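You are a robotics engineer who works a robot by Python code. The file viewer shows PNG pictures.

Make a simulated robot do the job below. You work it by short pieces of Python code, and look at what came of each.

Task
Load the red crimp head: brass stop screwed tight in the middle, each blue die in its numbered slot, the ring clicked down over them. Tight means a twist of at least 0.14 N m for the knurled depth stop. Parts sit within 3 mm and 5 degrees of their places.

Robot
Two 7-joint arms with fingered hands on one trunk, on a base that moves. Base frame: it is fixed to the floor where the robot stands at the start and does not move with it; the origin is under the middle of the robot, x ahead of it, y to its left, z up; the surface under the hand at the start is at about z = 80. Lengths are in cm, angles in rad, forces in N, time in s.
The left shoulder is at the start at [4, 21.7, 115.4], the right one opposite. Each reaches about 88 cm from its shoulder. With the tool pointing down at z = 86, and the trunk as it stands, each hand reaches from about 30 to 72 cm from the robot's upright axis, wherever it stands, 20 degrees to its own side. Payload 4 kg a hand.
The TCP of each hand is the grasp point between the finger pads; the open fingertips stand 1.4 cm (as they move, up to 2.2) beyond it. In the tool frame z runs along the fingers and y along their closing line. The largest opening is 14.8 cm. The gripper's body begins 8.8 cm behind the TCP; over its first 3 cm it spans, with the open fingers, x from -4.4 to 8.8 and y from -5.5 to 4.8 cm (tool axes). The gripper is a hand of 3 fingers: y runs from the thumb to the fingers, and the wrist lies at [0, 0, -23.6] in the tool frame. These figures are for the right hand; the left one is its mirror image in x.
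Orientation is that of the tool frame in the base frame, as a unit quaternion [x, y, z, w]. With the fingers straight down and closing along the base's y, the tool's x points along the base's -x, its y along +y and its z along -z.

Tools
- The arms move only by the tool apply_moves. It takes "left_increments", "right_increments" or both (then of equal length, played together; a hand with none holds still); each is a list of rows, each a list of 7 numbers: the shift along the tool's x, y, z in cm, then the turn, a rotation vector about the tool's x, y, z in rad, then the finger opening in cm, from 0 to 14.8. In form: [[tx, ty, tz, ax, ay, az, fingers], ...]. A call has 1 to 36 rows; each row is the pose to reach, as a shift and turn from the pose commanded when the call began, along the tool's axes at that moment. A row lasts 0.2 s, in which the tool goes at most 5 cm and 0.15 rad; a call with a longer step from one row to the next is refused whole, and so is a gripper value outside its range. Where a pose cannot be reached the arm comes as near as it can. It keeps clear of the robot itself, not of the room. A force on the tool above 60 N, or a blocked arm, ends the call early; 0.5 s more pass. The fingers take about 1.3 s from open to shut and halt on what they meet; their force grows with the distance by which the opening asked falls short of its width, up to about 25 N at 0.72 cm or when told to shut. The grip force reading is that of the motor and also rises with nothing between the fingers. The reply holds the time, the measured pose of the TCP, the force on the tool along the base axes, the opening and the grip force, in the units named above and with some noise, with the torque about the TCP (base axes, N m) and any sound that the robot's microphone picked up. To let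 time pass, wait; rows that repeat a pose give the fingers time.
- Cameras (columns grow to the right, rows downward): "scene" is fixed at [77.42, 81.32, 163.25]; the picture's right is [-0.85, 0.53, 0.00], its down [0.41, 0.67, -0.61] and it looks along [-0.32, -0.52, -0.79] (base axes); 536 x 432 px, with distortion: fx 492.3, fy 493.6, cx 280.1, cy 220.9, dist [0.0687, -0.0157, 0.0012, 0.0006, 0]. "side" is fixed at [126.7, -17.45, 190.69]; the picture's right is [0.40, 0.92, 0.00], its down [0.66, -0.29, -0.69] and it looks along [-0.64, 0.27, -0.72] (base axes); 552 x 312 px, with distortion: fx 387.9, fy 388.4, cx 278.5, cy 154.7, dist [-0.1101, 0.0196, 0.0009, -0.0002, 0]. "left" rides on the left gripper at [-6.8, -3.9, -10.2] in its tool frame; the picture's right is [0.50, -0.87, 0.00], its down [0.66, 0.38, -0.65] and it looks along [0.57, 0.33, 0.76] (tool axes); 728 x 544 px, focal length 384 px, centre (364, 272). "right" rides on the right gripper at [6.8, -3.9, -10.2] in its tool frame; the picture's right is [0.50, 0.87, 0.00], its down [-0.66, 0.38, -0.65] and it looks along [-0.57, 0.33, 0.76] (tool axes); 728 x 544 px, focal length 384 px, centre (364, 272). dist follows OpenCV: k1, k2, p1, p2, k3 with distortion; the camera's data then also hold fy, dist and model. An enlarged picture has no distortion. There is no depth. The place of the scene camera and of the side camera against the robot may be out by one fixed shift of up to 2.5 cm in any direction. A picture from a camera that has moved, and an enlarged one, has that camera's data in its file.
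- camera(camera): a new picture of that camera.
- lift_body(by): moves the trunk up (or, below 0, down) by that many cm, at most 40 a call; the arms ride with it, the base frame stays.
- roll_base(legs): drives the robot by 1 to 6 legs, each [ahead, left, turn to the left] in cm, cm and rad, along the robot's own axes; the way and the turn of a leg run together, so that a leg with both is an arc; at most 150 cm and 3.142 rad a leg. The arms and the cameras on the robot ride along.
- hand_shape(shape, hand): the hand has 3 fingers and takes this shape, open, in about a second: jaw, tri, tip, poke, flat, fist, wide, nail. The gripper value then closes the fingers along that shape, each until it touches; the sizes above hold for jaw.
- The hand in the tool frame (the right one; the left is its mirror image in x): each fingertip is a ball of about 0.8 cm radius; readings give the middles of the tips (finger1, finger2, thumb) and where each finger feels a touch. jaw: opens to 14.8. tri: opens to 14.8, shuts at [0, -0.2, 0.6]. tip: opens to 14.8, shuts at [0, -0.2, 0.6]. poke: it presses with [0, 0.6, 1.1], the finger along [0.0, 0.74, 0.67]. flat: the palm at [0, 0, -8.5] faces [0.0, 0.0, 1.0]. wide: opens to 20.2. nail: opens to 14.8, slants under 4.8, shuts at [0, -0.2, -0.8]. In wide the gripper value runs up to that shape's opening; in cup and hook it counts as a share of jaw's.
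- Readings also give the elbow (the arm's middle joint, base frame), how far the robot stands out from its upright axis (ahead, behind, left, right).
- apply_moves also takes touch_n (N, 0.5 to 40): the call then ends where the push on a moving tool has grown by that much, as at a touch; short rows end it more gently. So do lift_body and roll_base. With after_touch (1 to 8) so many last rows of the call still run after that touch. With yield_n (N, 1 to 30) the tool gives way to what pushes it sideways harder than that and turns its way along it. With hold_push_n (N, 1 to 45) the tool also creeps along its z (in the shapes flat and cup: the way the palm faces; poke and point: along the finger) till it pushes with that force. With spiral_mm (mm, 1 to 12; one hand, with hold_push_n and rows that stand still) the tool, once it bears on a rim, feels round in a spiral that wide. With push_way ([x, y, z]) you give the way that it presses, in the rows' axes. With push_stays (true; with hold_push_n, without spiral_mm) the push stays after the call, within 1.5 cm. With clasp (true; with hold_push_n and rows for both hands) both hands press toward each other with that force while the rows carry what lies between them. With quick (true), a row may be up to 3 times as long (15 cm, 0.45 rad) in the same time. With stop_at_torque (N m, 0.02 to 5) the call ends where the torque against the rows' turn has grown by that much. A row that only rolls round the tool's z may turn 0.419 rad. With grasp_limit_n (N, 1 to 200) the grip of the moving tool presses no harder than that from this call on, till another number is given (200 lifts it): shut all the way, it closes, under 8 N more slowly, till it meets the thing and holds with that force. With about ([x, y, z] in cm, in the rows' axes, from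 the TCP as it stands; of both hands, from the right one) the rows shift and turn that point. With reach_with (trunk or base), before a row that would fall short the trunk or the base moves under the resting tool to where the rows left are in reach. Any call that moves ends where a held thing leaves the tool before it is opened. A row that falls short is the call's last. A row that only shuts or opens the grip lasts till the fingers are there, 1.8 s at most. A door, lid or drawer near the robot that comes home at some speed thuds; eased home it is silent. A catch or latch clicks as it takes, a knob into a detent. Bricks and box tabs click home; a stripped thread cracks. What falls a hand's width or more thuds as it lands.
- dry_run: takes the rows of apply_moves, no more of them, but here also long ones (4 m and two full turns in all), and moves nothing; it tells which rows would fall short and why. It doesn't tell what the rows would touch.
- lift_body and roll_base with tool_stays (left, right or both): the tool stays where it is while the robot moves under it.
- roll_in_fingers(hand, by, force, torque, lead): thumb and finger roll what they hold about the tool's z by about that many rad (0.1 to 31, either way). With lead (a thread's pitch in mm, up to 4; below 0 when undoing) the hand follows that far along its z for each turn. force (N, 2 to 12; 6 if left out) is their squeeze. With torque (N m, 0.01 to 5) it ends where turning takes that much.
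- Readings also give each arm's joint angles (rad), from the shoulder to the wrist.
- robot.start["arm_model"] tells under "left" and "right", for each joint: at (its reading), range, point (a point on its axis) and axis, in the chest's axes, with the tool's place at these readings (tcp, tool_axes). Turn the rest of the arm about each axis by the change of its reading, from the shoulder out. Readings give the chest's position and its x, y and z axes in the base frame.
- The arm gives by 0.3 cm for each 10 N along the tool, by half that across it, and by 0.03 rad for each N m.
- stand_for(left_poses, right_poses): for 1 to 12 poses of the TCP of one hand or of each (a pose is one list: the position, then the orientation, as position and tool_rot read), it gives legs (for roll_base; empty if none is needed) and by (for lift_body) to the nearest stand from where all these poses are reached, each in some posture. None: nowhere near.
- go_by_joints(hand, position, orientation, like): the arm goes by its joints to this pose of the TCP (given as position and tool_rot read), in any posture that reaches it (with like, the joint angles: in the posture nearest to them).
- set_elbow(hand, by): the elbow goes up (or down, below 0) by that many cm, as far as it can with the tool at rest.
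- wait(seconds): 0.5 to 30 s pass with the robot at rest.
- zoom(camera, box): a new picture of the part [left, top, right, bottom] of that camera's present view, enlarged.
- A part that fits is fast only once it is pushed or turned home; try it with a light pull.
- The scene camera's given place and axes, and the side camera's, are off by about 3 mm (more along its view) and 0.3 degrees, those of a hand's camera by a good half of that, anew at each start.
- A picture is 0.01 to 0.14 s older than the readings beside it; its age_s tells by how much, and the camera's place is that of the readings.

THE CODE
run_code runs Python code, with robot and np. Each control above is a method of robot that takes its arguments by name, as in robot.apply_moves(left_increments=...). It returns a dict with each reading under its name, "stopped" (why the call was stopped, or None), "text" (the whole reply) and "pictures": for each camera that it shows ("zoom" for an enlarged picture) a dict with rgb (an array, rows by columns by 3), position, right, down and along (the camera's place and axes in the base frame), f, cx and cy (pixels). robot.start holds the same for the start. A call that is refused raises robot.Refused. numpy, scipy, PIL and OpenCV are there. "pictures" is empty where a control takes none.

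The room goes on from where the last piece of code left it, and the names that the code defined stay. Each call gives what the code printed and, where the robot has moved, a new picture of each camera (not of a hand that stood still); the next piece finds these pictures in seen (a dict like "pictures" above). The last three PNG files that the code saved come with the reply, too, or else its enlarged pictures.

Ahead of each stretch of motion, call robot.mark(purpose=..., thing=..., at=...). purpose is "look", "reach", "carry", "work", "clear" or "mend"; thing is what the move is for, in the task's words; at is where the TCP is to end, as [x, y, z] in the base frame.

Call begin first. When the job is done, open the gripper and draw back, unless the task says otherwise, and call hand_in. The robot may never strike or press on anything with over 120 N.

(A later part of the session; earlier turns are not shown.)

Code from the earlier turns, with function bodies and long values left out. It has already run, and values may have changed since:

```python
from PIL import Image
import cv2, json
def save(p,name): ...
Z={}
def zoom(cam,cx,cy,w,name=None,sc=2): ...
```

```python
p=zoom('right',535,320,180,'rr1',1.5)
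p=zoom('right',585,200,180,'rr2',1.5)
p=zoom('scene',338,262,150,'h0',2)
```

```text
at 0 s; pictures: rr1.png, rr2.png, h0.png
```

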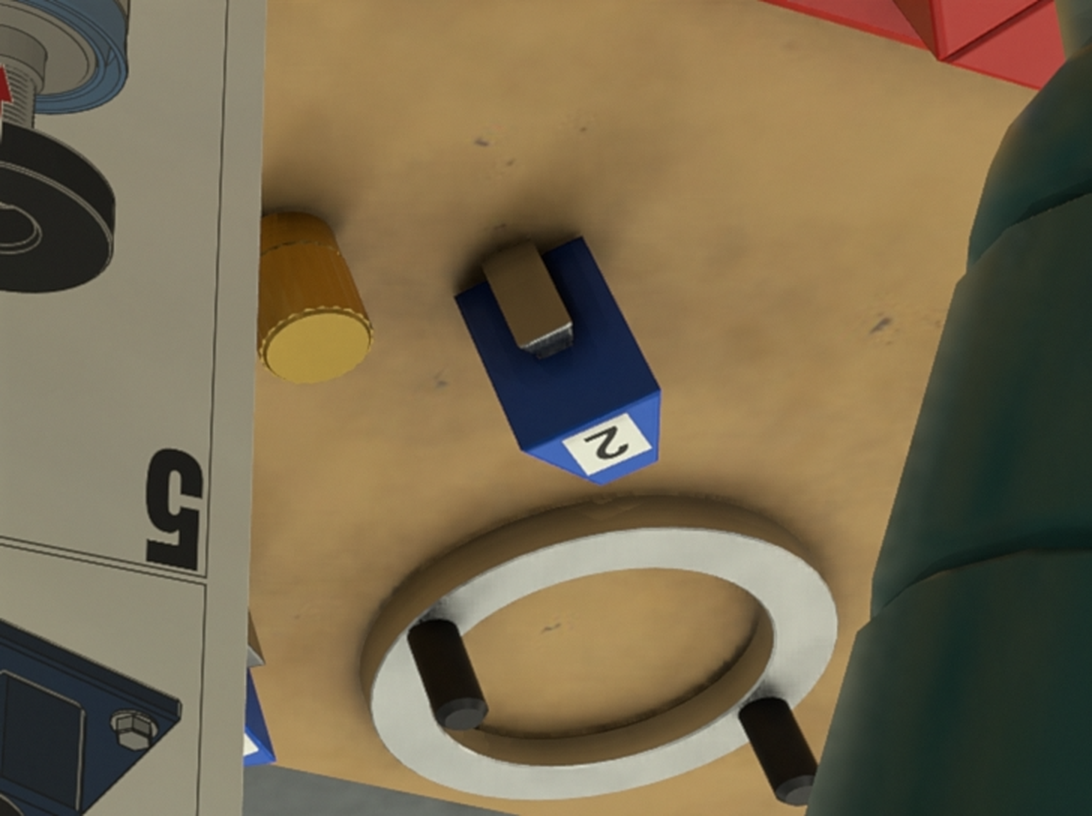

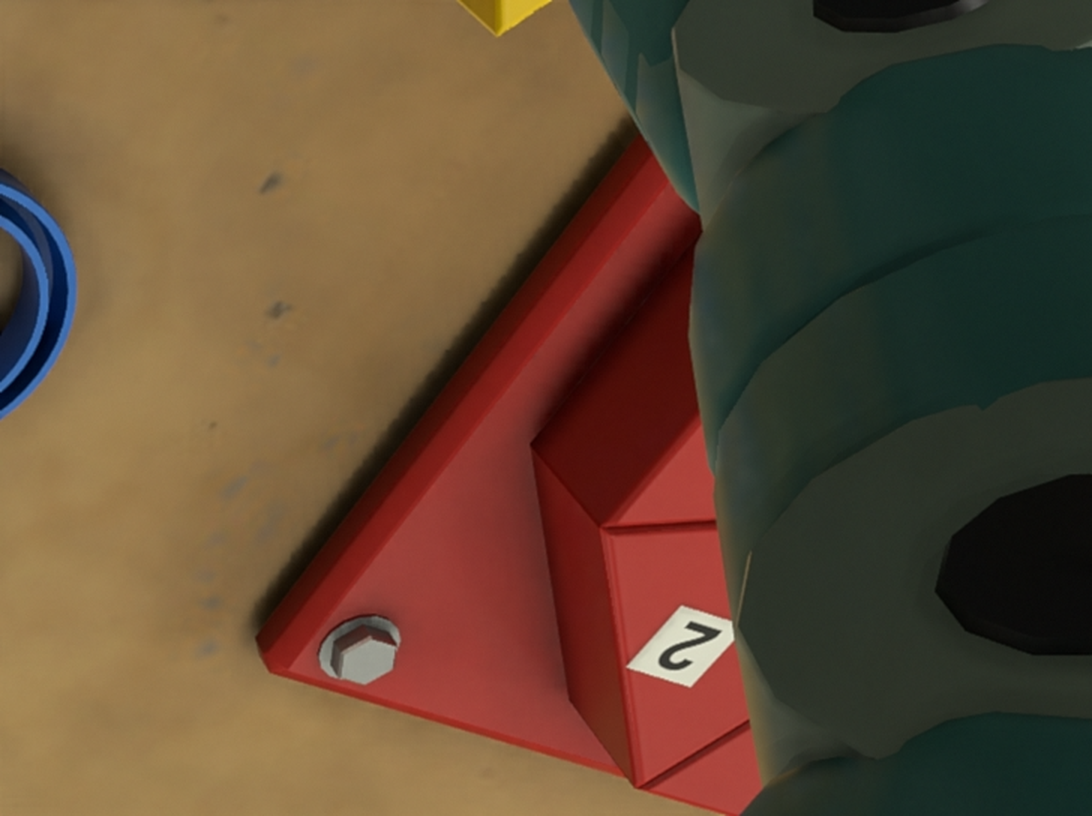

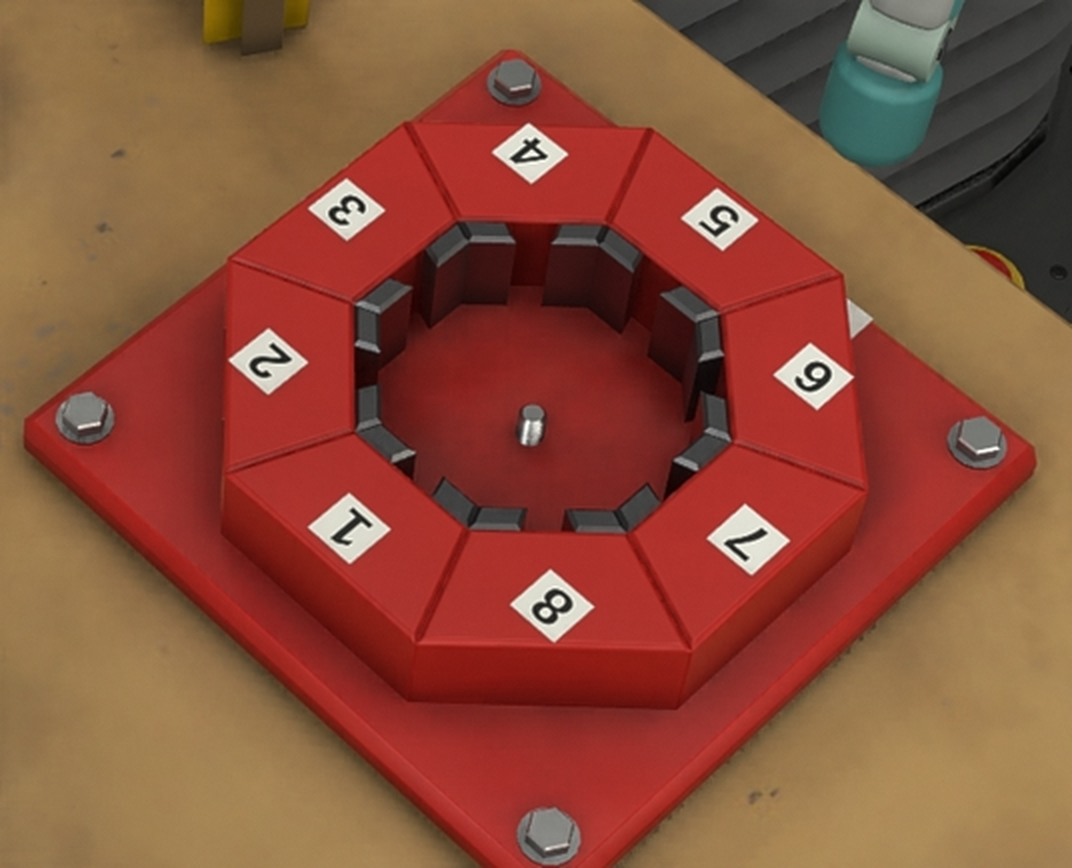

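```python
from scipy.optimize import least_squares
from scipy.spatial.transform import Rotation as Rot
SC={k:2 for k in Z}; SC.update({'d6':1.5,'l1':1.5,'rr1':1.5,'rr2':1.5})
CAM={'h1':'scene','h2':'side','r1':'scene','r2':'side','s1':'scene','d1':'scene','d2':'scene','d3':'side','d4':'side','d5':'side','d6':'right','e5':'scene','e8':'scene','l1':'left','rr1':'right','rr2':'right','h0':'scene'}
obs=[]
def O(img,obj,**k):
    for n,uv in k.items(): obs.append((img,obj,n,np.array(uv,float)/SC[img]))
O('d1',7,BL=(266,204),BR=(374,279),FL=(378,171),FR=(423,206),BRb=(386,449),FRb=(432,372),BLb=(281,372))
O('d3',7,BL=(526,306),BR=(614,255),FL=(506,246),FR=(544,225),BLb=(530,414),BRb=(618,366))
O('d6',7,FL=(400,286),FR=(466,305),BR=(462,437),BL=(308,391),BLb=(285,319),FLb=(364,221),FRb=(425,238))
O('d1',1,BR=(751,227),BL=(762,339),FR=(644,264),FL=(647,314),FLb=(651,479),BLb=(762,506))
O('d3',1,BR=(603,60),BL=(710,65),FL=(673,117),FR=(627,115),FRb=(629,225),FLb=(673,226),BLb=(710,173),BRb=(607,168))
O('d6',1,BR=(838,149),BL=(886,311),FL=(752,335),FR=(730,270),BRb=(753,96),FRb=(662,206))
O('d1',6,BR=(14,466),BL=(111,365),FL=(176,440),FR=(137,482),BRb=(39,630),FRb=(156,646),FLb=(195,602))
O('d3',6,BL=(664,403),FL=(740,372),FR=(776,395),BR=(751,455),BRb=(750,567),FRb=(775,503))
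O('d6',6,BL=(272,652),FL=(367,694),FR=(359,751),BR=(252,783),BLb=(252,559),FLb=(340,602))
O('d2',3,BL=(863,332),FL=(894,406),FR=(846,432),BR=(747,398),BRb=(762,566),FRb=(858,600),FLb=(905,574))
O('d3',3,BL=(117,224),FL=(200,214),FR=(221,243),BR=(169,293),BRb=(184,402),FRb=(235,350))
O('d2',4,BR=(428,201),BL=(572,190),FL=(535,260),FR=(475,265),BRb=(452,371),FRb=(497,435),FLb=(557,430),BLb=(593,359))
O('d4',4,BL=(468,239),FL=(543,264),FR=(536,301),BR=(453,324),BRb=(474,432),FRb=(550,409))
O('s1',2,BR=(570,417),BL=(787,382),FL=(746,528),FR=(654,541),BRb=(591,574),FRb=(672,696),FLb=(762,682),BLb=(800,541))
O('d5',2,BL=(431,295),FL=(514,317),FR=(521,353),BR=(451,381),BRb=(426,485),FRb=(495,458))
O('rr1',2,BR=(521,451),BL=(661,390),FL=(658,461),FR=(602,485),BRb=(455,296),BLb=(582,237))
O('r2',5,BR=(338,412),BL=(454,415),FL=(433,480),FR=(383,479),BRb=(306,513),FRb=(351,581),FLb=(401,582))
O('e5',5,BR=(550,256),BL=(550,473),FL=(386,429),FR=(387,335),BLb=(602,614),FLb=(445,569))
O('d5',8,BL=(743,69),FL=(817,57),FR=(849,85),BR=(817,132),BLb=(713,175),BRb=(786,239))
O('e8',8,BL=(516,460),FL=(577,605),FR=(513,662),BR=(363,597),BRb=(351,717),FRb=(495,784),FLb=(556,727))
O('h1','H',L4=(524,49),L3=(219,143),L2=(88,396),L1=(223,674),L8=(560,803),L7=(887,692),L6=(996,420),L5=(840,159),stud=(528,479))
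O('h2','H',L6=(577,99),L5=(416,124),L4=(334,226),L3=(383,350),L2=(541,419),L1=(714,391),L8=(789,282),L7=(730,162),stud=(554,300),B4=(178,265),B2=(519,596),B8=(931,360),B6=(579,57))
O('l1','H',L7=(232,139),L6=(537,310),L5=(873,184),B6=(495,561))
O('rr2','H',L2=(686,646),B2=(366,661))
O('h0','H',B4=(514,73),B2=(85,411),B8=(549,829),B6=(979,434))
O('s1','S',top=(381,268)); O('d5','S',top=(317,491)); O('rr1','S',top=(316,346))
O('r1','K1',top=(292,157)); O('r2','K1',top=(518,312)); O('rr1','K1',top=(462,718))
O('r1','K2',top=(762,711)); O('r2','K2',top=(780,144)); O('rr1','K2',top=(797,795))
names=[];x0=[];sig=[]
def P(n,v,s=None):
    names.append(n);x0.append(v);sig.append(s)
P('z0',80);P('D',2.4);P('wb',1.7);P('wf',.7);P('Hh',5)
def ray(p,uv):
    d=p['along']+p['right']*(uv[0]-p['cx'])/p['f']+p['down']*(uv[1]-p['cy'])/p['f']
    return np.array(p['position'],float),d/np.linalg.norm(d)
def onz(p,uv,z):
    o,d=ray(p,uv); return o+d*(z-o[2])/d[2]
for k in range(1,9):
    g={n:onz(Z[i],uv,85) for i,o,n,uv in obs if o==k and CAM[i]=='scene'}
    b=(g['BL']+g['BR'])/2; f=(g['FL']+g['FR'])/2
    P(f'x{k}',b[0]);P(f'y{k}',b[1]);P(f't{k}',np.arctan2(*(f-b)[[1,0]]))
c=onz(Z['h1'],np.array([528,479])/2,82)
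P('hx',c[0]);P('hy',c[1]);P('hyaw',0.2);P('rl',7);P('hz',84);P('sz',82);P('rb',13);P('bz',81.5)
for o in ['S','K1','K2']:
    i,_,_,uv=[q for q in obs if q[1]==o][0]; c=onz(Z[i],uv,83)
    for a,v in zip('xyz',c):P(o+a,v)
for a in 'xyz':P('sh'+a,0,1.5)
for cam,s,r in [('scene',.3,.005),('side',.3,.005),('left',.17,.003),('right',.17,.003)]:
    for a in 'xyz':P(cam+'p'+a,0,s)
    for a in 'xyz':P(cam+'r'+a,0,r)
def corr(p,cam,v):
    q=dict(p); dp=np.array([v[cam+'p'+a] for a in 'xyz'])
    if cam in('scene','side'): dp=dp+np.array([v['sh'+a] for a in 'xyz'])
    R=Rot.from_rotvec([v[cam+'r'+a] for a in 'xyz']).as_matrix()
    q['position']=np.array(p['position'])+dp
    for a in('right','down','along'):q[a]=R@p[a]
    return q
def proj(p,X):
    X=np.asarray(X,float)-p['position']; z=X@p['along']
    return np.stack([p['cx']+p['f']*(X@p['right'])/z,p['cy']+p['f']*(X@p['down'])/z],-1)
def pt(o,n,v):
    if isinstance(o,int):
        t=v[f't{o}'];f=np.array([np.cos(t),np.sin(t),0]);l=np.array([-f[1],f[0],0])
        X=np.array([v[f'x{o}'],v[f'y{o}'],v['z0']+(0 if n.endswith('b') else v['Hh'])])
        s=1 if n[1]=='L' else -1
        return X+(f*v['D']+s*l*v['wf'] if n[0]=='F' else s*l*v['wb'])
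    if o=='H':
        if n=='stud':return np.array([v['hx'],v['hy'],v['sz']])
        a=v['hyaw']-(int(n[1])-1)*np.pi/4
        r,z=(v['rl'],v['hz']) if n[0]=='L' else (v['rb'],v['bz'])
        return np.array([v['hx']+r*np.cos(a),v['hy']+r*np.sin(a),z])
    return np.array([v[o+a] for a in 'xyz'])
def res(x):
    v=dict(zip(names,x)); C={i:corr(Z[i],CAM[i],v) for i in CAM}
    r=[(proj(C[i],pt(o,n,v))-uv)/0.8 for i,o,n,uv in obs]
    return np.concatenate(r+[[x[j]/s for j,s in enumerate(sig) if s]])
sol=least_squares(res,np.array(x0,float),loss='soft_l1')
V=dict(zip(names,sol.x)); sd=np.sqrt(np.diag(np.linalg.inv(sol.jac.T@sol.jac)))
for n,a,b in zip(names,sol.x,sd):print(n,round(a,3),round(b,3),end=' | ')
rr=res(sol.x)[:2*len(obs)].reshape(-1,2)*.8
print('\nrms',np.sqrt((rr**2).mean()))
for q,e in zip(obs,rr):
    if np.abs(e).max()>1.5:print(q[:3],e.round(1))
```

```text
z0 80.28 0.284 | D 2.268 0.011 | wb 1.618 0.008 | wf 0.68 0.006 | Hh 4.985 0.023 | x1 38.117 0.136 | y1 18.263 0.133 | t1 -0.483 0.006 | x2 60.409 0.163 | y2 42.289 0.159 | t2 1.198 0.005 | x3 39.397 0.142 | y3 1.428 0.151 | t3 1.734 0.009 | x4 42.53 0.147 | y4 -7.103 0.168 | t4 1.146 0.009 | x5 73.361 0.191 | y5 43.719 0.171 | t5 -0.433 0.006 | x6 51.799 0.144 | y6 14.137 0.137 | t6 2.036 0.006 | x7 45.148 0.138 | y7 12.615 0.136 | t7 -2.892 0.006 | x8 56.529 0.166 | y8 56.877 0.189 | t8 1.753 0.007 | hx 40.785 0.141 | hy 42.771 0.154 | hyaw 0.203 0.002 | rl 7.247 0.028 | hz 84.659 0.276 | sz 82.587 0.283 | rb 12.167 0.048 | bz 82.052 0.281 | Sx 62.814 0.166 | Sy 36.93 0.154 | Sz 83.478 0.279 | K1x 71.229 0.19 | K1y 49.588 0.181 | K1z 84.131 0.28 | K2x 69.199 0.193 | K2y 60.436 0.205 | K2z 84.094 0.283 | shx 0.506 0.381 | shy 0.459 0.316 | shz -0.827 0.474 | scenepx 0.139 0.28 | scenepy 0.16 0.314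 | scenepz 0.279 0.378 | scenerx 0.003 0.001 | scenery 0.0 0.001 | scenerz 0.002 0.002 | sidepx -0.114 0.276 | sidepy -0.136 0.304 | sidepz -0.371 0.397 | siderx 0.001 0.001 | sidery 0.002 0.001 | siderz -0.001 0.002 | leftpx -0.002 0.137 | leftpy -0.015 0.147 | leftpz -0.186 0.237 | leftrx -0.0 0.003 | leftry -0.001 0.003 | leftrz -0.0 0.002 | rightpx -0.004 0.137 | rightpy 0.009 0.146 | rightpz 0.221 0.241 | rightrx -0.002 0.001 | rightry 0.003 0.002 | rightrz 0.002 0.002 | 
rms 0.579405093430629
('d1', 7, 'BR') [-0.1  2.1]
('d3', 7, 'BRb') [-0.1 -1.6]
('d3', 6, 'BR') [-0.3  2.5]
('d4', 4, 'BR') [-0.8  1.6]
('d4', 4, 'FRb') [ 3.  -1.1]
('r2', 'K2', 'top') [-0.7  1.6]
('rr1', 'K2', 'top') [3.9 0.1]
at 0 s; pictures: none, as the robot has not moved
```

```python
C={i:corr(Z[i],CAM[i],V) for i in CAM}
def G(i,uv,z): return onz(C[i],np.array(uv,float)/SC[i],z)
def tri(*a):
    A=np.zeros((3,3));b=np.zeros(3)
    for i,uv in a:
        o,d=ray(C[i],np.array(uv,float)/SC[i]);M=np.eye(3)-np.outer(d,d);A+=M;b+=M@o
    return np.linalg.solve(A,b)
def slotc(X,k):
    a=V['hyaw']-(k-1)*np.pi/4;d=X[:2]-[V['hx'],V['hy']]
    return np.array([d@[np.cos(a),np.sin(a)],d@[-np.sin(a),np.cos(a)],X[2]-V['z0']]).round(2)
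hz=V['hz']
print('octagon inner',[slotc(G('h1',uv,hz),4) for uv in [(404,162),(655,166)]],'outer',[slotc(G('h1',uv,hz),4) for uv in [(727,9)]])
print('lip4 top',slotc(tri(('h1',(501,199)),('h2',(423,254))),4))
for z in (hz,hz-.1,hz-.2):
  print(z,'slot4 lips',[slotc(G('h1',uv,z),4) for uv in [(484,166),(501,199),(561,200),(572,169),(421,196),(640,201)]])
  print(z,'slot6 lips',[slotc(G('l1',uv,z),6) for uv in [(512,144),(530,94),(591,98),(599,151),(447,88),(672,104)]])
print('floor lip6',slotc(tri(('l1',(518,67)),('h2',(546,227))),6),slotc(tri(('l1',(575,71)),('h2',(578,228))),6))
for z in (81.2,81.5,81.8):
  print(z,'slot4 floor',[slotc(G('h1',uv,z),4) for uv in [(486,302),(543,304),(414,301),(621,306),(497,270),(545,270),(524,519)]])
print('oct base',slotc(tri(('h0',(410,698)),('h2',(806,432))),8))
# tenon of die 5
def diec(X,k):
    t=V[f't{k}'];d=X[:2]-[V[f'x{k}'],V[f'y{k}']]
    return np.array([d@[np.cos(t),np.sin(t)],d@[-np.sin(t),np.cos(t)],X[2]-V['z0']]).round(2)
print('tenon7',diec(tri(('d1',(281,319)),('d3',(568,349))),7),diec(tri(('d1',(322,349)),('d3',(602,334))),7))
print('tenon5',[diec(G('e5',uv,V['z0']+2.9),5) for uv in [(622,382),(622,463),(576,401),(574,453)]],diec(G('e5',(650,543),V['z0']),5))
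# ring
def circ(P_):
    P_=np.array(P_)[:,:2];A=np.c_[2*P_,np.ones(len(P_))];s=np.linalg.lstsq(A,(P_**2).sum(1),rcond=None)[0];return s[:2].round(2),np.sqrt(s[2]+s[0]**2+s[1]**2).round(3)
for z in (81.2,81.4,81.6):
    print(z,'out',circ([G('r1',uv,z) for uv in [(555,96),(945,490),(122,530),(810,190),(240,235),(200,780)]]),circ([G('r2',uv,z) for uv in [(585,122),(846,325),(417,260),(670,463)]]),
     'in',circ([G('r1',uv,z) for uv in [(550,196),(842,490),(226,525),(520,811)]]),circ([G('r2',uv,z) for uv in [(600,165),(791,320),(471,260),(660,415)]]))
print('knob',np.linalg.norm(G('r1',(715,716),83.9)-G('r1',(811,716),83.9)))
print('stop',np.linalg.norm(G('s1',(297,272),83.3)-G('s1',(464,268),83.3)),np.linalg.norm(G('s1',(322,385),80.5)-G('s1',(476,372),80.5)))
print('stud',np.linalg.norm(G('h1',(501,510),82)-G('h1',(551,510),82)))
```

```text
octagon inner [array([4.83, 2.07, 4.38]), array([ 4.89, -2.07,  4.38])] outer [array([ 8.22, -3.46,  4.38])]
lip4 top [4.31 0.47 4.11]
84.65888114371378 slot4 lips [array([4.8 , 0.75, 4.38]), array([4.13, 0.49, 4.38]), array([ 4.14, -0.49,  4.38]), array([ 4.78, -0.7 ,  4.38]), array([4.15, 1.8 , 4.38]), array([ 4.16, -1.79,  4.38])]
84.65888114371378 slot6 lips [array([ 4.93, -0.7 ,  4.38]), array([ 4.25, -0.5 ,  4.38]), array([4.24, 0.46, 4.38]), array([4.94, 0.68, 4.38]), array([ 4.25, -1.8 ,  4.38]), array([4.24, 1.73, 4.38])]
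84.55888114371379 slot4 lips [array([4.87, 0.74, 4.28]), array([4.2 , 0.48, 4.28]), array([ 4.22, -0.5 ,  4.28]), array([ 4.86, -0.71,  4.28]), array([4.22, 1.79, 4.28]), array([ 4.24, -1.8 ,  4.28])]
84.55888114371379 slot6 lips [array([ 4.94, -0.69,  4.28]), array([ 4.26, -0.49,  4.28]), array([4.25, 0.47, 4.28]), array([4.95, 0.7 , 4.28]), array([ 4.26, -1.79,  4.28]), array([4.26, 1.75, 4.28])]
84.45888114371378 slot4 lips [array([4.94, 0.73, 4.18]), array([4.28, 0.47, 4.18]), array([ 4.29, -0.52,  4.18]), array([ 4.93, -0.73,  4.18]), array([4.3 , 1.78, 4.18]), array([ 4.31, -1.82,  4.18])]
84.45888114371378 slot6 lips [array([ 4.95, -0.69,  4.18]), array([ 4.27, -0.48,  4.18]), array([4.27, 0.48, 4.18]), array([4.97, 0.71, 4.18]), array([ 4.27, -1.79,  4.18]), array([4.27, 1.76, 4.18])]
floor lip6 [4.34 0.01 1.12] [ 4.13 -0.06  1.7 ]
81.2 slot4 floor [array([4.5 , 0.42, 0.92]), array([ 4.49, -0.54,  0.92]), array([4.48, 1.64, 0.92]), array([ 4.49, -1.86,  0.92]), array([5.17, 0.21, 0.92]), array([ 5.2 , -0.6 ,  0.92]), array([ 0.15, -0.05,  0.92])]
81.5 slot4 floor [array([4.29, 0.46, 1.22]), array([ 4.28, -0.5 ,  1.22]), array([4.27, 1.67, 1.22]), array([ 4.28, -1.82,  1.22]), array([4.96, 0.25, 1.22]), array([ 4.98, -0.57,  1.22]), array([-0.05, -0.01,  1.22])]
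81.8 slot4 floor [array([4.08, 0.49, 1.52]), array([ 4.07, -0.47,  1.52]), array([4.06, 1.7 , 1.52]), array([ 4.07, -1.77,  1.52]), array([4.74, 0.28, 1.52]), array([ 4.77, -0.53,  1.52]), array([-0.25,  0.02,  1.52])]
oct base [ 8.32 -3.43  1.29]
tenon7 [-0.67  0.59  2.91] [-0.68 -0.6   2.81]
tenon5 [array([-0.71, -0.59,  2.9 ]), array([-0.7 ,  0.64,  2.9 ]), array([-0.05, -0.38,  2.9 ]), array([-0.02,  0.41,  2.9 ])] [-0.7   0.62  0.  ]
81.2 out (array([70.22, 55.02]), np.float64(6.268)) (array([70.21, 55.14]), np.float64(6.294)) in (array([70.21, 55.03]), np.float64(4.662)) (array([70.21, 55.14]), np.float64(4.656))
81.4 out (array([70.24, 55.09]), np.float64(6.252)) (array([70.31, 55.01]), np.float64(6.283)) in (array([70.23, 55.1 ]), np.float64(4.65)) (array([70.32, 55.01]), np.float64(4.647))
81.6 out (array([70.26, 55.15]), np.float64(6.237)) (array([70.42, 54.87]), np.float64(6.271)) in (array([70.25, 55.17]), np.float64(4.639)) (array([70.42, 54.88]), np.float64(4.639))
knob 1.3778367127773912
stop 2.585219455479249 2.4353430488657826
stud 0.8166828223452244
at 0 s; pictures: none, as the robot has not moved
```

```python
p=zoom('scene',150,195,300,'w1'); p=zoom('side',295,215,330,'w2')
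for i,c in (('w1','scene'),('w2','side')): CAM[i]=c;SC[i]=2;C[i]=corr(Z[i],c,V)
```

```text
at 0 s; pictures: w1.png, w2.png
```

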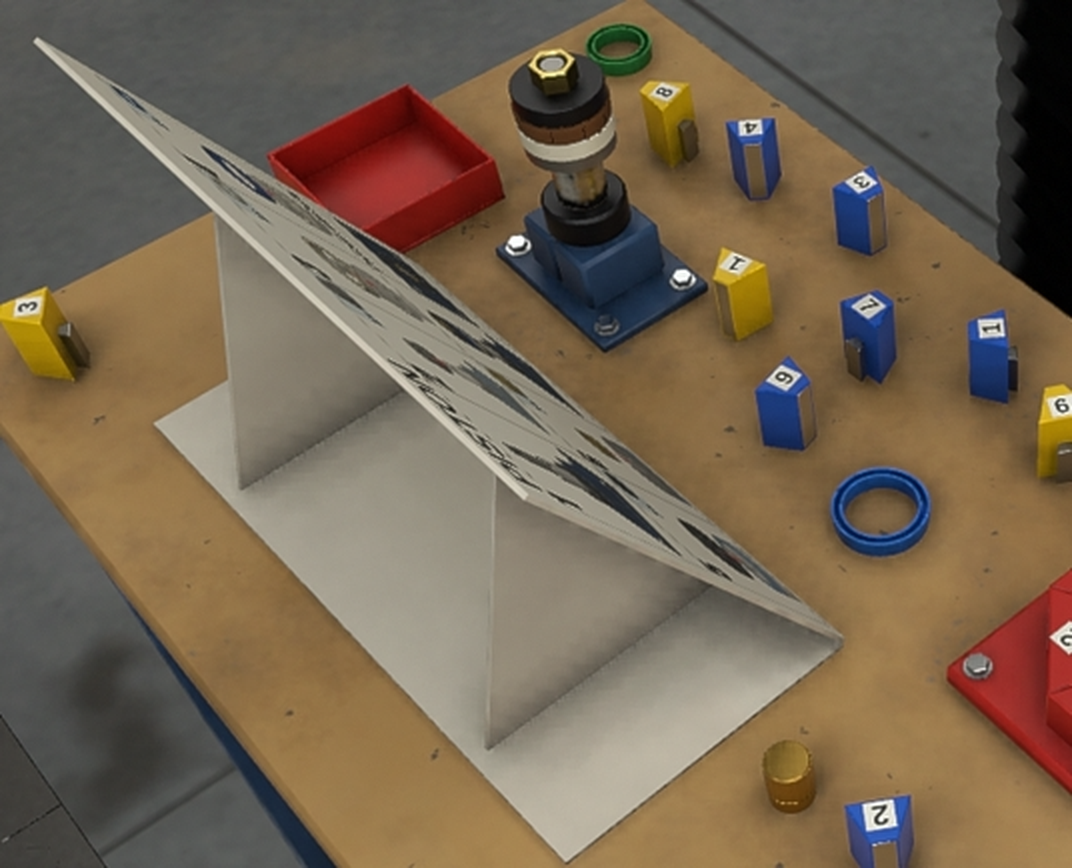

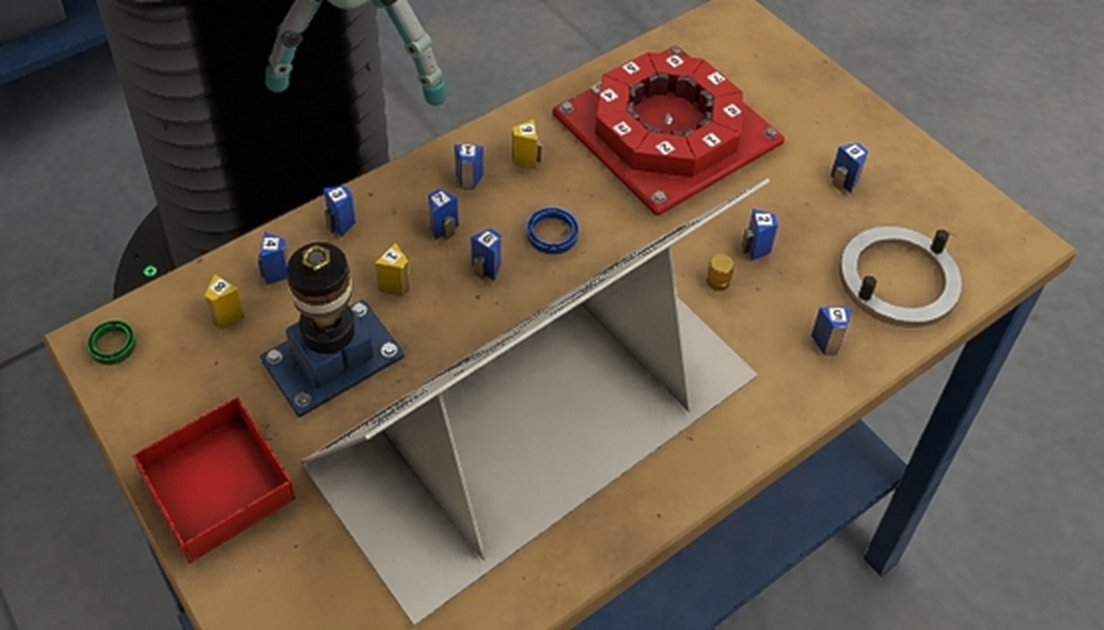

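```python
OB={'easel_topL':tri(('w1',(525,498)),('w2',(768,181))),'easel_topR':tri(('w1',(36,40)),('w2',(367,437))),
'easel_botL':G('w1',(842,643),80.4),'easel_botR':G('w2',(303,462),80.4),'easel_backL':G('w1',(567,861),80.4),'easel_backR':G('w1',(154,425),80.4),
'piston':tri(('w1',(553,64)),('w2',(316,257))),'y1':tri(('w1',(738,262)),('w2',(393,256))),'y6':G('d1',(923,513),85.27),'y8':tri(('w1',(664,92)),('w2',(220,286))),
'bluering':G('w1',(881,506),81.2),'tabA':G('w2',(44,336),80.28),'tabB':G('w2',(1076,253),80.28),'tabC':onz(corr(robot.start['pictures']['left'],'left',V),(323,233),80.28)}
for k,v in OB.items():print(k,v.round(1))
import matplotlib; matplotlib.use('Agg'); import matplotlib.pyplot as plt
fig,ax=plt.subplots(figsize=(12,8))
for k in range(1,9):
    q=np.array([pt(k,n,V) for n in('BL','FL','FR','BR','BL')]);ax.plot(-q[:,1],q[:,0],'b');ax.text(-q[0,1],q[0,0],str(k))
    q=pt('H',f'L{k}',V);ax.text(-q[1],q[0],str(k),color='r')
for k,v in OB.items():ax.plot(-v[1],v[0],'ko');ax.text(-v[1],v[0],f'{k} {v[2]:.0f}')
for o in('S','K1','K2'):q=pt(o,'',V);ax.plot(-q[1],q[0],'go');ax.text(-q[1],q[0],o)
ax.plot([-21.7,21.7],[4,4],'r*');ax.set_aspect('equal');ax.grid();fig.savefig('map.png')
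for k in range(1,9):
    a=V['hyaw']-(k-1)*np.pi/4+np.pi
    print(k,'die dir',np.degrees(V[f't{k}']).round(1),'slot dir',((np.degrees(a)+180)%360-180).round(1),'turn',((np.degrees(a-V[f't{k}'])+180)%360-180).round(1))
```

```text
easel_topL [ 70.6  33.5 106.4]
easel_topR [ 80.3  -7.1 106.5]
easel_botL [56.1 30.1 80.4]
easel_botR [ 65.7 -10.4  80.4]
easel_backL [74.5 34.6 80.4]
easel_backR [84.3 -6.  80.4]
piston [55.5 -4.1 97. ]
y1 [49.5  4.9 85.4]
y6 [38.6 25.2 85.3]
y8 [ 46.2 -12.6  85.4]
bluering [49.8 23.3 81.2]
tabA [ 41.3 -30.8  80.3]
tabB [75.2 74.9 80.3]
tabC [21.5 64.1 80.3]
Traceback (most recent call last):
  File "code11", line 7, in <module>
    import matplotlib; matplotlib.use('Agg'); import matplotlib.pyplot as plt
    ^^^^^^^^^^^^^^^^^
ModuleNotFoundError: No module named 'matplotlib'
at 0 s; pictures: none, as the robot has not moved
```

```python
def mp(q):return (int((80-q[1])*10),int((95-q[0])*10))
def drawmap():
    im=np.full((950,1150,3),255,np.uint8)
    for x in range(0,100,10):cv2.line(im,mp((x,80)),mp((x,-35)),(220,220,220));cv2.putText(im,str(x),mp((x,79)),0,.4,(0,0,0))
    for y in range(-30,80,10):cv2.line(im,mp((0,y)),mp((95,y)),(220,220,220));cv2.putText(im,str(y),mp((1,y)),0,.4,(0,0,0))
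    for k in range(1,9):
        q=np.array([mp(pt(k,n,V)) for n in('BL','FL','FR','BR')]);cv2.polylines(im,[q],True,(0,0,255));cv2.putText(im,str(k),tuple(int(a) for a in q.max(0)),0,.6,(0,0,255))
        cv2.putText(im,str(k),mp(pt('H',f'L{k}',V)),0,.6,(255,0,0))
    cv2.circle(im,mp((V['hx'],V['hy'])),85,(255,0,0));cv2.circle(im,mp((V['hx'],V['hy'])),43,(255,0,0));cv2.circle(im,mp((70.22,55.05)),63,(90,90,90))
    for k,v in OB.items():cv2.circle(im,mp(v),5,(0,0,0),-1);cv2.putText(im,f'{k} {v[2]:.0f}',mp(v),0,.45,(0,0,0))
    cv2.polylines(im,[np.array([mp(OB['easel_'+n]) for n in('topL','topR','botR','botL')])],True,(0,0,0))
    for o in('S','K1','K2'):cv2.circle(im,mp(pt(o,'',V)),10,(0,150,0),2)
    for y in(21.7,-21.7):cv2.circle(im,mp((4,y)),10,(200,0,200),2)
    return im
Image.fromarray(drawmap()).save('map.png')
for k in range(1,9):
    a=V['hyaw']-(k-1)*np.pi/4+np.pi
    print(k,'die dir',np.degrees(V[f't{k}']).round(1),'slot dir',((np.degrees(a)+180)%360-180).round(1),'turn',((np.degrees(a-V[f't{k}'])+180)%360-180).round(1))
```

```text
1 die dir -27.7 slot dir -168.4 turn -140.7
2 die dir 68.7 slot dir 146.6 turn 78.0
3 die dir 99.4 slot dir 101.6 turn 2.3
4 die dir 65.6 slot dir 56.6 turn -9.0
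5 die dir -24.8 slot dir 11.6 turn 36.5
6 die dir 116.6 slot dir -33.4 turn -150.0
7 die dir -165.7 slot dir -78.4 turn 87.3
8 die dir 100.5 slot dir -123.4 turn 136.2
at 0 s; pictures: map.png
```

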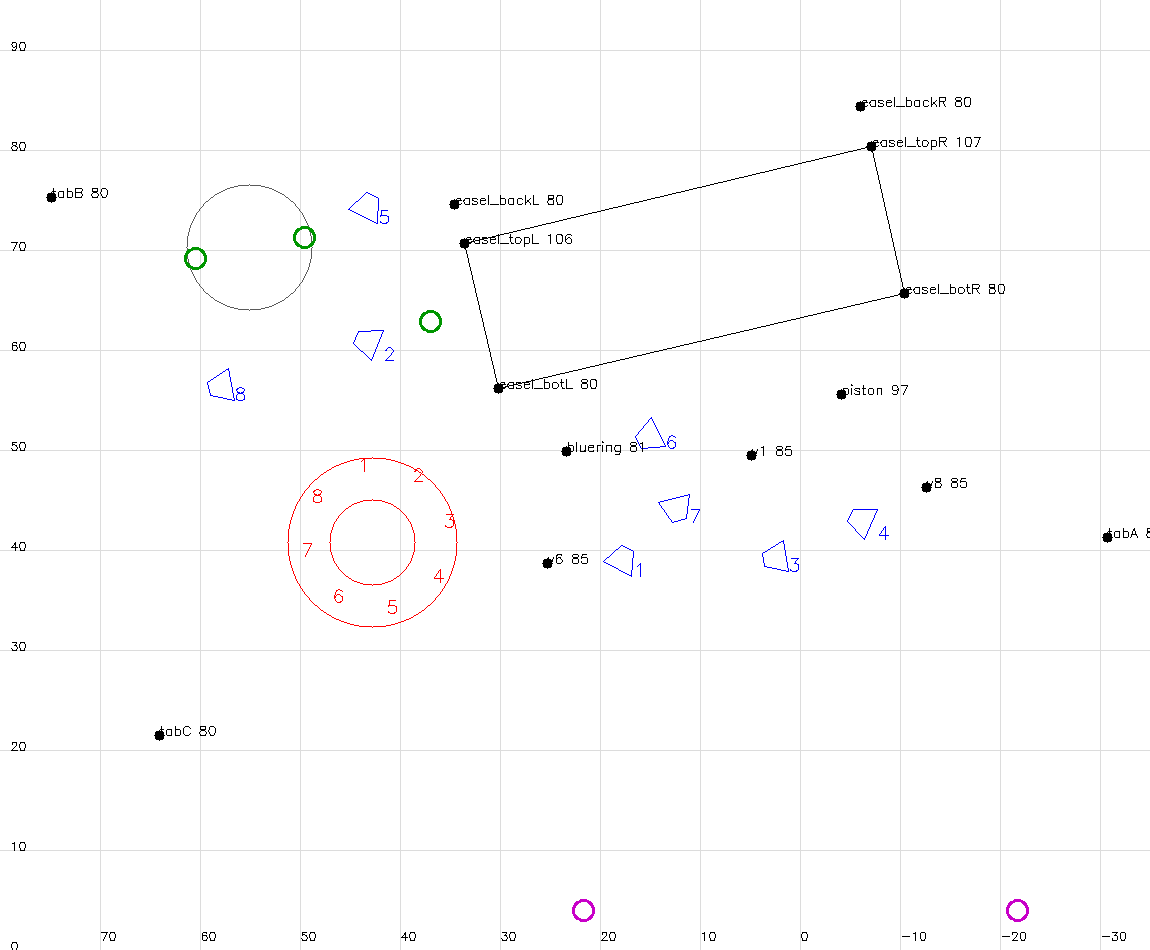

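```python
p=zoom('scene',420,140,200,'f1'); p=zoom('side',352,66,130,'f2'); p=zoom('side',232,110,130,'f3')
for i,c in (('f1','scene'),('f2','side'),('f3','side')): CAM[i]=c;SC[i]=2;C[i]=corr(Z[i],c,V)
S0=robot.start
def Rq(q):return Rot.from_quat(q).as_matrix()
for i,h in(('f1','left'),('f2','left'),('f3','right')):
    X=np.array(S0[h+'_position'])+np.array(S0[h+'_fingertips'])@Rq(S0[h+'_tool_rot']).T
    im=np.array(Image.open(i+'.png'))
    for x in X:
        uv=proj(C[i],x)*2; r=0.8*C[i]['f']*2/((x-C[i]['position'])@C[i]['along'])
        cv2.circle(im,(int(uv[0]),int(uv[1])),int(r),(255,0,0),1)
    Image.fromarray(im).save(i+'.png')
```

```text
at 0 s; pictures: f1.png, f2.png, f3.png
```

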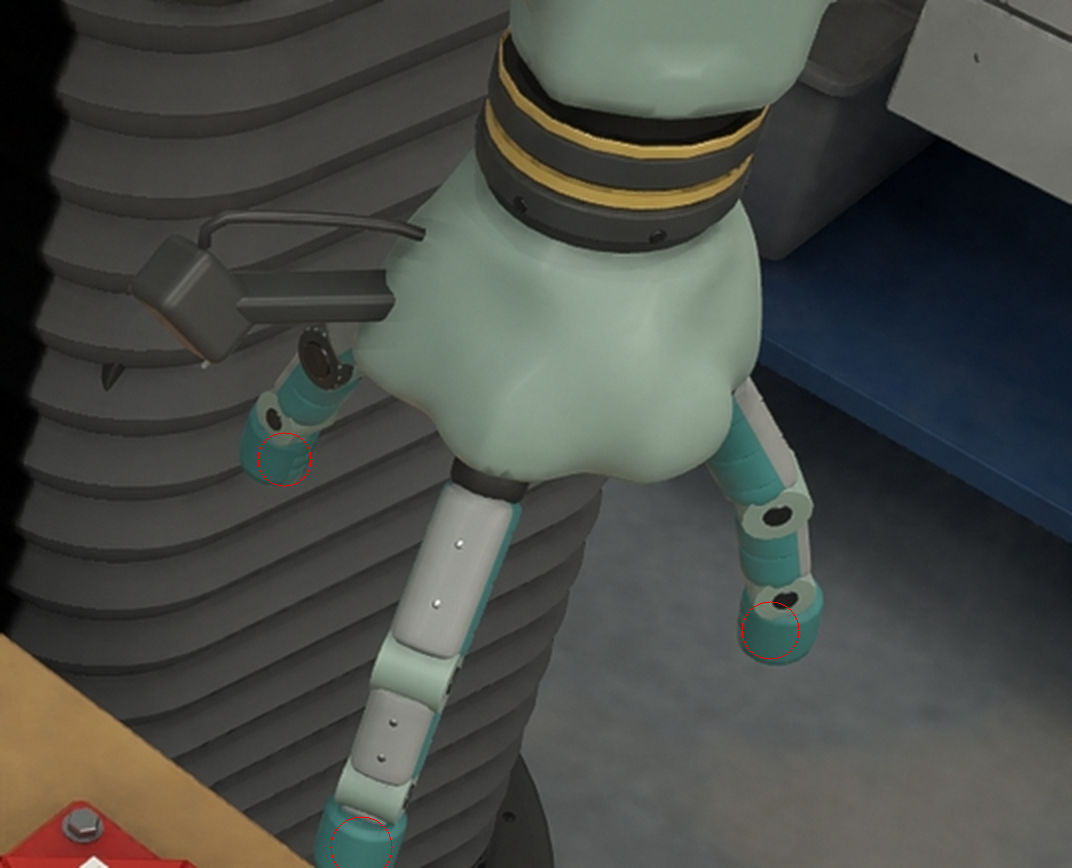

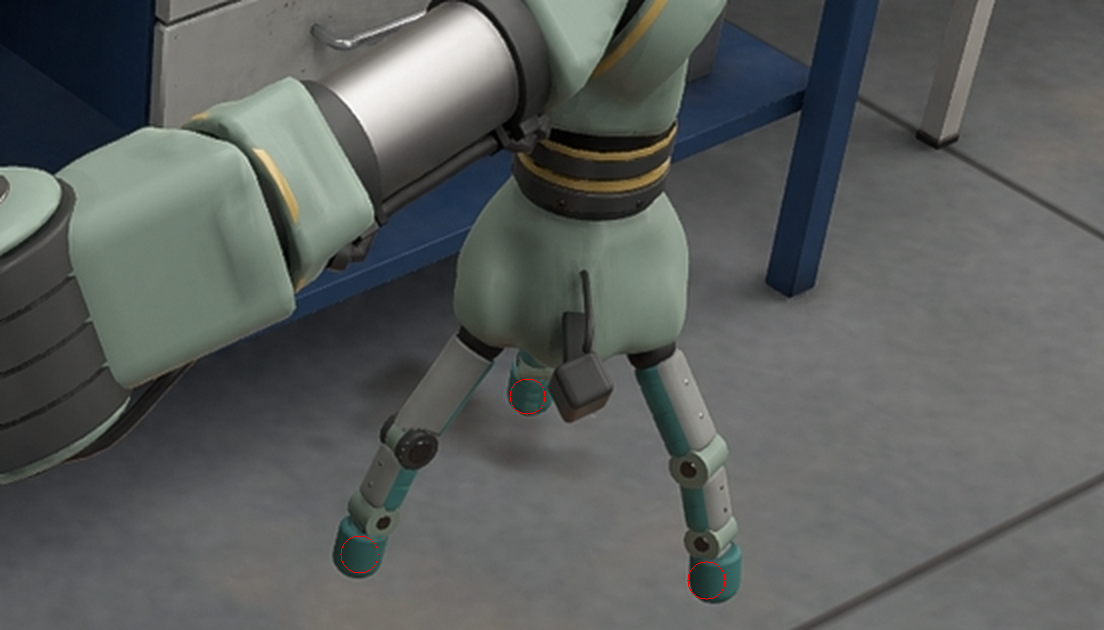

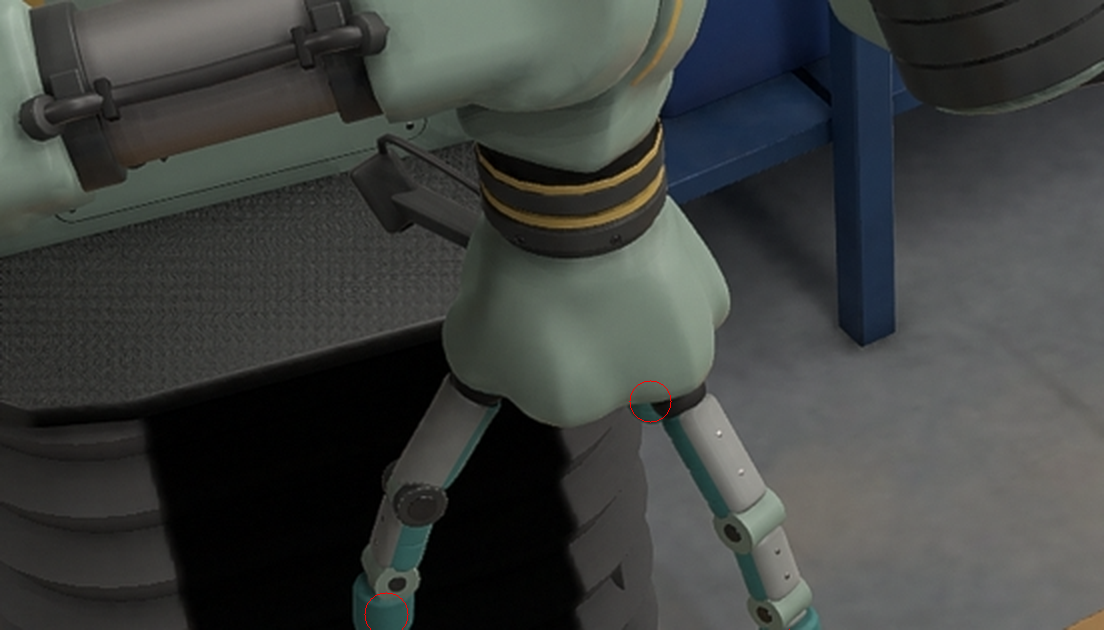

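```python
AM=robot.start['arm_model']
def rodr(a,t):
    K=np.array([[0,-a[2],a[1]],[a[2],0,-a[0]],[-a[1],a[0],0]]);return np.eye(3)+np.sin(t)*K+(1-np.cos(t))*K@K
def fk(h,q):
    m=AM[h];R=np.eye(3);t=np.zeros(3);ax=[];pp=[]
    for i in range(7):
        a=np.array(m['axis'][i]);a=a/np.linalg.norm(a);p=np.array(m['point'][i])
        ax.append(R@a);pp.append(R@p+t)
        Ri=rodr(a,q[i]-m['at'][i]);t=R@(p-Ri@p)+t;R=R@Ri
    T=np.array(m['tool_axes']).T;u,_,w=np.linalg.svd(T);T=u@w
    return R@np.array(m['tcp'])+t,R@T,np.array(ax),np.array(pp)
def Rtool(yaw):
    # z down, tool y along world angle yaw
    y=np.array([np.cos(yaw),np.sin(yaw),0]);z=np.array([0,0,-1.]);return np.stack([np.cross(y,z),y,z],1)
def chest(st):
    x,y,hd,z=st;R=rodr([0,0,1],hd);return np.array([x,y,z])+R@[.55,0,0],R
def ik(h,st,p,Rw,q0,n=150,wn=0.15):
    cp,cR=chest(st);p=cR.T@(np.array(p)-cp);Rw=cR.T@Rw;q=np.array(q0,float);rg=np.array(AM[h]['range']);mid=rg.mean(1);hw=(rg[:,1]-rg[:,0])/2
    for it in range(n):
        t,R,ax,pp=fk(h,q);e=np.r_[(p-t)/30,Rot.from_matrix(Rw@R.T).as_rotvec()]
        J=np.r_[np.cross(ax,t-pp).T/30,ax.T];Ji=J.T@np.linalg.inv(J@J.T+1e-4*np.eye(6))
        g=-((q-mid)/hw)**5;g[6]=0
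        dq=Ji@e+(np.eye(7)-Ji@J)@g*(wn if it<n-10 else 0);dq*=min(1,.25/np.abs(dq).max())
        q=q+dq;q[:6]=np.clip(q[:6],rg[:6,0],rg[:6,1])
    t,R,ax,pp=fk(h,q);q[6]=(q[6]+np.pi)%(2*np.pi)-np.pi
    return q,np.linalg.norm(p-t),pp@cR.T+cp
def diegrip(k):
    t=V[f't{k}'];return np.array([V[f'x{k}']+1.09*np.cos(t),V[f'y{k}']+1.09*np.sin(t),85.3]),t
def slotgrip(k):
    a=V['hyaw']-(k-1)*np.pi/4;return np.array([V['hx']+3.13*np.cos(a),V['hy']+3.13*np.sin(a),86.5]),a+np.pi
q0=np.array(AM['left']['at'])
for st in [(0,15,-.6,115.4),(-1,20,-.55,115.4),(1,10,-.6,115.4),(-1,20,-.7,115.4)]:
    print(st)
    for n,(p,yw) in {'stop':([62.8,36.9,83.4],np.pi/2),'ring':([70.2,55,81.7],np.pi/2),'d5':diegrip(5),'d4':diegrip(4),'d1':diegrip(1),'s5':slotgrip(5),'s1':slotgrip(1)}.items():
        q,e,pp=ik('left',st,p,Rtool(np.pi/2),q0);print('  ',n,q.round(2),round(e,2),'elbow',pp[3].round(0))
```

```text
(0, 15, -0.6, 115.4)
   stop [1.45 0.04 1.72 1.65 1.16 1.73 3.08] 0.0 elbow [ 48.  14. 111.]
   ring [ 1.3   0.62  1.64  0.88  1.23  1.81 -3.06] 0.0 elbow [ 51.  35. 108.]
   d5 [ 1.42  0.42  1.6   0.9   1.11  1.83 -2.87] 0.0 elbow [ 52.  27. 111.]
   d4 [ 0.79 -0.4   0.5   1.97  0.46  2.86 -3.04] 27.43 elbow [30.  5. 93.]
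   d1 [ 0.87 -0.4   0.96  2.51  0.58  2.76  2.5 ] 12.76 elbow [32.  5. 95.]
   s5 [1.59 0.16 1.85 2.51 1.29 1.68 2.08] 1.42 elbow [ 50.  17. 116.]
   s1 [1.59 0.13 1.81 2.34 1.22 1.66 2.33] 0.0 elbow [ 49.  17. 116.]
(-1, 20, -0.55, 115.4)
   stop [ 1.45 -0.11  1.69  1.58  1.16  1.74 -3.04] 0.0 elbow [ 44.  16. 111.]
   ring [ 1.33  0.46  1.61  0.92  1.22  1.81 -2.97] 0.0 elbow [ 50.  36. 108.]
   d5 [ 1.42  0.31  1.56  0.82  1.13  1.84 -2.73] 0.0 elbow [ 50.  31. 111.]
   d4 [ 0.81 -0.4   0.46  1.76  0.54  2.86 -2.86] 30.25 elbow [30. 11. 94.]
   d1 [ 0.77 -0.4   0.7   2.44  0.41  2.86  2.62] 18.63 elbow [29. 12. 93.]
   s5 [ 1.61 -0.13  1.88  2.51  1.31  1.64  2.31] 1.87 elbow [ 44.  16. 116.]
   s1 [ 1.6  -0.11  1.82  2.35  1.23  1.64  2.53] 0.0 elbow [ 44.  16. 116.]
(1, 10, -0.6, 115.4)
   stop [1.45 0.14 1.73 1.65 1.16 1.73 2.97] 0.0 elbow [ 50.  12. 111.]
   ring [ 1.25  0.76  1.63  0.74  1.27  1.83 -3.06] 0.0 elbow [ 51.  35. 108.]
   d5 [ 1.42  0.52  1.61  0.87  1.12  1.83 -2.94] 0.0 elbow [ 53.  26. 111.]
   d4 [ 0.76 -0.4   0.52  2.14  0.4   2.86  3.07] 25.69 elbow [30.  0. 93.]
   d1 [ 1.98 -0.4   2.43  2.51  1.7   1.05  2.88] 3.29 elbow [ 36.  -3. 127.]
   s5 [1.62 0.35 1.84 2.49 1.29 1.62 1.97] 0.0 elbow [ 53.  19. 117.]
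   s1 [1.61 0.3  1.8  2.28 1.22 1.62 2.24] 0.0 elbow [ 52.  17. 116.]
(-1, 20, -0.7, 115.4)
   stop [1.46 0.05 1.73 1.68 1.17 1.73 3.13] 0.0 elbow [ 47.  14. 111.]
   ring [ 1.31  0.61  1.69  1.02  1.2   1.8  -3.09] 0.0 elbow [ 52.  34. 108.]
   d5 [ 1.43  0.43  1.63  0.99  1.1   1.81 -2.87] 0.0 elbow [ 52.  27. 111.]
   d4 [ 0.84 -0.4   0.55  1.8   0.63  2.86 -2.84] 22.61 elbow [28.  7. 95.]
   d1 [ 0.85 -0.4   0.92  2.51  0.56  2.79  2.64] 13.34 elbow [29.  7. 94.]
   s5 [1.58 0.13 1.86 2.51 1.31 1.69 2.13] 3.53 elbow [ 48.  17. 115.]
   s1 [1.59 0.12 1.82 2.4  1.24 1.66 2.38] 0.0 elbow [ 48.  16. 116.]
at 0 s; pictures: none, as the robot has not moved
```

```python
last=dict(robot.start)
cmd={h:[np.array(last[h+'_position'],float),Rtool(np.pi/2)] for h in('left','right')}
yawc={'left':np.pi/2,'right':np.pi/2}; tiltc={'left':np.zeros(3),'right':np.zeros(3)}; openc={'left':14.8,'right':14.8}
def meas(h,r=None):
    r=r or last; return np.array(r[h+'_position'],float),Rq(r[h+'_tool_rot'])
def Rfull(yaw,tilt): return Rot.from_rotvec(tilt).as_matrix()@Rtool(yaw)
def sm(s,a=0,b=1):
    u=np.clip((s-a)/(b-a),0,1);return u*u*(3-2*u)
def ramp(s,a=0,b=1,e=.2):
    u=np.clip((s-a)/(b-a),0,1);v=1/(1-e)
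    return np.where(u<e,v*u*u/(2*e),np.where(u>1-e,1-v*(1-u)**2/(2*e),v*(u-e/2)))
def bez(P_,s):
    P_=[np.array(p,float) for p in P_]
    while len(P_)>1:P_=[a*(1-s)+b*s for a,b in zip(P_,P_[1:])]
    return P_[0]
def path(h,ctrl,yaw=None,tilt=None,op=None,rw=(0,1),ow=(0,1),vmax=3.5,wmax=.14,nmin=3):
    yaw=yawc[h] if yaw is None else yaw;tilt=tiltc[h] if tilt is None else np.array(tilt,float);op=openc[h] if op is None else op
    for n in range(nmin,80):
        W=[]
        for s in np.arange(0,n+1)/n:
            k=float(ramp(s,*rw));W.append((bez([cmd[h][0]]+list(ctrl),float(ramp(s,e=.3))),yawc[h]+(yaw-yawc[h])*k,tiltc[h]+(tilt-tiltc[h])*k,openc[h]+(op-openc[h])*float(sm(s,*ow))))
        if all(np.linalg.norm(a[0]-b[0])<=vmax and np.hypot(a[1]-b[1],np.linalg.norm(a[2]-b[2]))<=wmax for a,b in zip(W,W[1:])):break
    return W[1:]
def rows(h,W):
    p0,R0=cmd[h];out=[];prev=np.zeros(3)
    for p,yw,tl,op in W:
        rv=Rot.from_matrix(R0.T@Rfull(yw,tl)).as_rotvec();n=np.linalg.norm(rv)
        if n>1e-6:
            alt=rv*(1-2*np.pi/n)
            if np.linalg.norm(alt-prev)<np.linalg.norm(rv-prev):rv=alt
        prev=rv;out.append([float(x) for x in np.r_[R0.T@(p-p0),rv,op]])
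    return out
def show(r,h):
    p,R=meas(h,r);e=Rot.from_matrix(R@cmd[h][1].T).as_rotvec()
    print('t',r['clock'],'stop:',r['stopped'],'| pos',p,'d',(p-cmd[h][0]).round(2),'rot err',np.degrees(e).round(2),'F',r[h+'_contact_force'],'T',r[h+'_torque'],'w',r[h+'_width'],'gf',r[h+'_gripper_force'])
    print('   tips',r[h+'_fingertips'],'q',r[h+'_joint angles'],'elbow',r[h+'_elbow'])
    for l in r['text'].split('\n'):
        if not any(l.startswith(k) for k in('left_','right_','clock','trunk travel','robot x','stands out','chest')) or ('touch' in l and l.startswith(h)):print('   >',l)
def go(h,W,**kw):
    global last
    r=robot.apply_moves(**{h+'_increments':rows(h,W)},**kw);last=r
    p,yawc[h],tiltc[h],openc[h]=W[-1];cmd[h]=[np.array(p,float),Rfull(yawc[h],tiltc[h])]
    show(r,h);return r
def dry(h,W):
    r=robot.dry_run(**{h+'_increments':rows(h,W)});print(r['text'][:900]);return r
E0=OB['easel_botL'];EU=OB['easel_topL']-E0;EV=OB['easel_botR']-E0
def d_easel(X):
    X=np.atleast_2d(X)-E0;a=np.clip(X@EU/(EU@EU),0,1);b=np.clip(X@EV/(EV@EV),0,1)
    return np.linalg.norm(X-np.outer(a,EU)-np.outer(b,EV),axis=1)-.2
def d_piston(X):
    X=np.atleast_2d(X);return np.hypot(np.maximum(np.linalg.norm(X[:,:2]-OB['piston'][:2],axis=1)-3.3,0),np.maximum(X[:,2]-97,0))
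def clear(h,W):
    s=1 if h=='right' else -1;best={}
    for i,(p,yw,tl,op) in enumerate(W):
        R=Rfull(yw,tl);r=op/2+.8;an=np.linspace(0,2*np.pi,24)
        parts={'palm':([(4.8*np.cos(a),4.8*np.sin(a),z) for a in an for z in(-8.8,-10.5,-12,-14,-17)],0),'wrist':([(0,0,-20),(0,0,-23.6)],6),'cam':([(s*7.5,-4.3,-11)],2.3),
          'fing':([(rr*np.cos(a),rr*np.sin(a),z) for a in np.radians([30,150,270]) for rr,z in((r,.6),(r+.9,-1.8),(max(r,5.2),-4.5),(4,-8))],1.2)}
        for n,(Q,rad) in parts.items():
            X=np.array(Q)@R.T+p
            for on,f in(('easel',d_easel),('piston',d_piston)):
                d=f(X).min()-rad
                if d<best.get((n,on),(6,))[0]:best[n,on]=(round(float(d),1),i)
    print(len(W),'rows; clearances',best)
nE=np.array([-.23,.973,0]) # away from the easel's side
tiltS=np.cross([0,0,1],nE)*np.radians(4)
yawS=np.radians(-77)
upS=-Rfull(yawS,tiltS)[:,2];print(upS)
gS=np.array([V['Sx'],V['Sy'],83.25])
preS=gS+upS*7+nE*1.0
W=path('left',[[50,49,108],preS+[-2,5,10],preS],yaw=yawS,tilt=tiltS,op=4.2,ow=(.1,.8))
clear('left',W);clear('left',[(gS,yawS,tiltS,4.2)]);dry('left',W+[(gS,yawS,tiltS,4.2)])
```

```text
[-0.01604399  0.06787307  0.99756495]
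27 rows; clearances {('fing', 'easel'): (3.7, 25), ('palm', 'easel'): (2.8, 26), ('wrist', 'easel'): (5.0, 26)}
1 rows; clearances {('palm', 'easel'): (0.9, 0), ('wrist', 'easel'): (1.6, 0), ('fing', 'easel'): (1.5, 0)}
every row is in reach
left fingertips at the last pose, as now bent (base frame): [[56.7, 31.2, 83.1], [70.5, 34.4, 83.1], [60.9, 44.8, 82.2]]
at 0 s; pictures: scene, side
```

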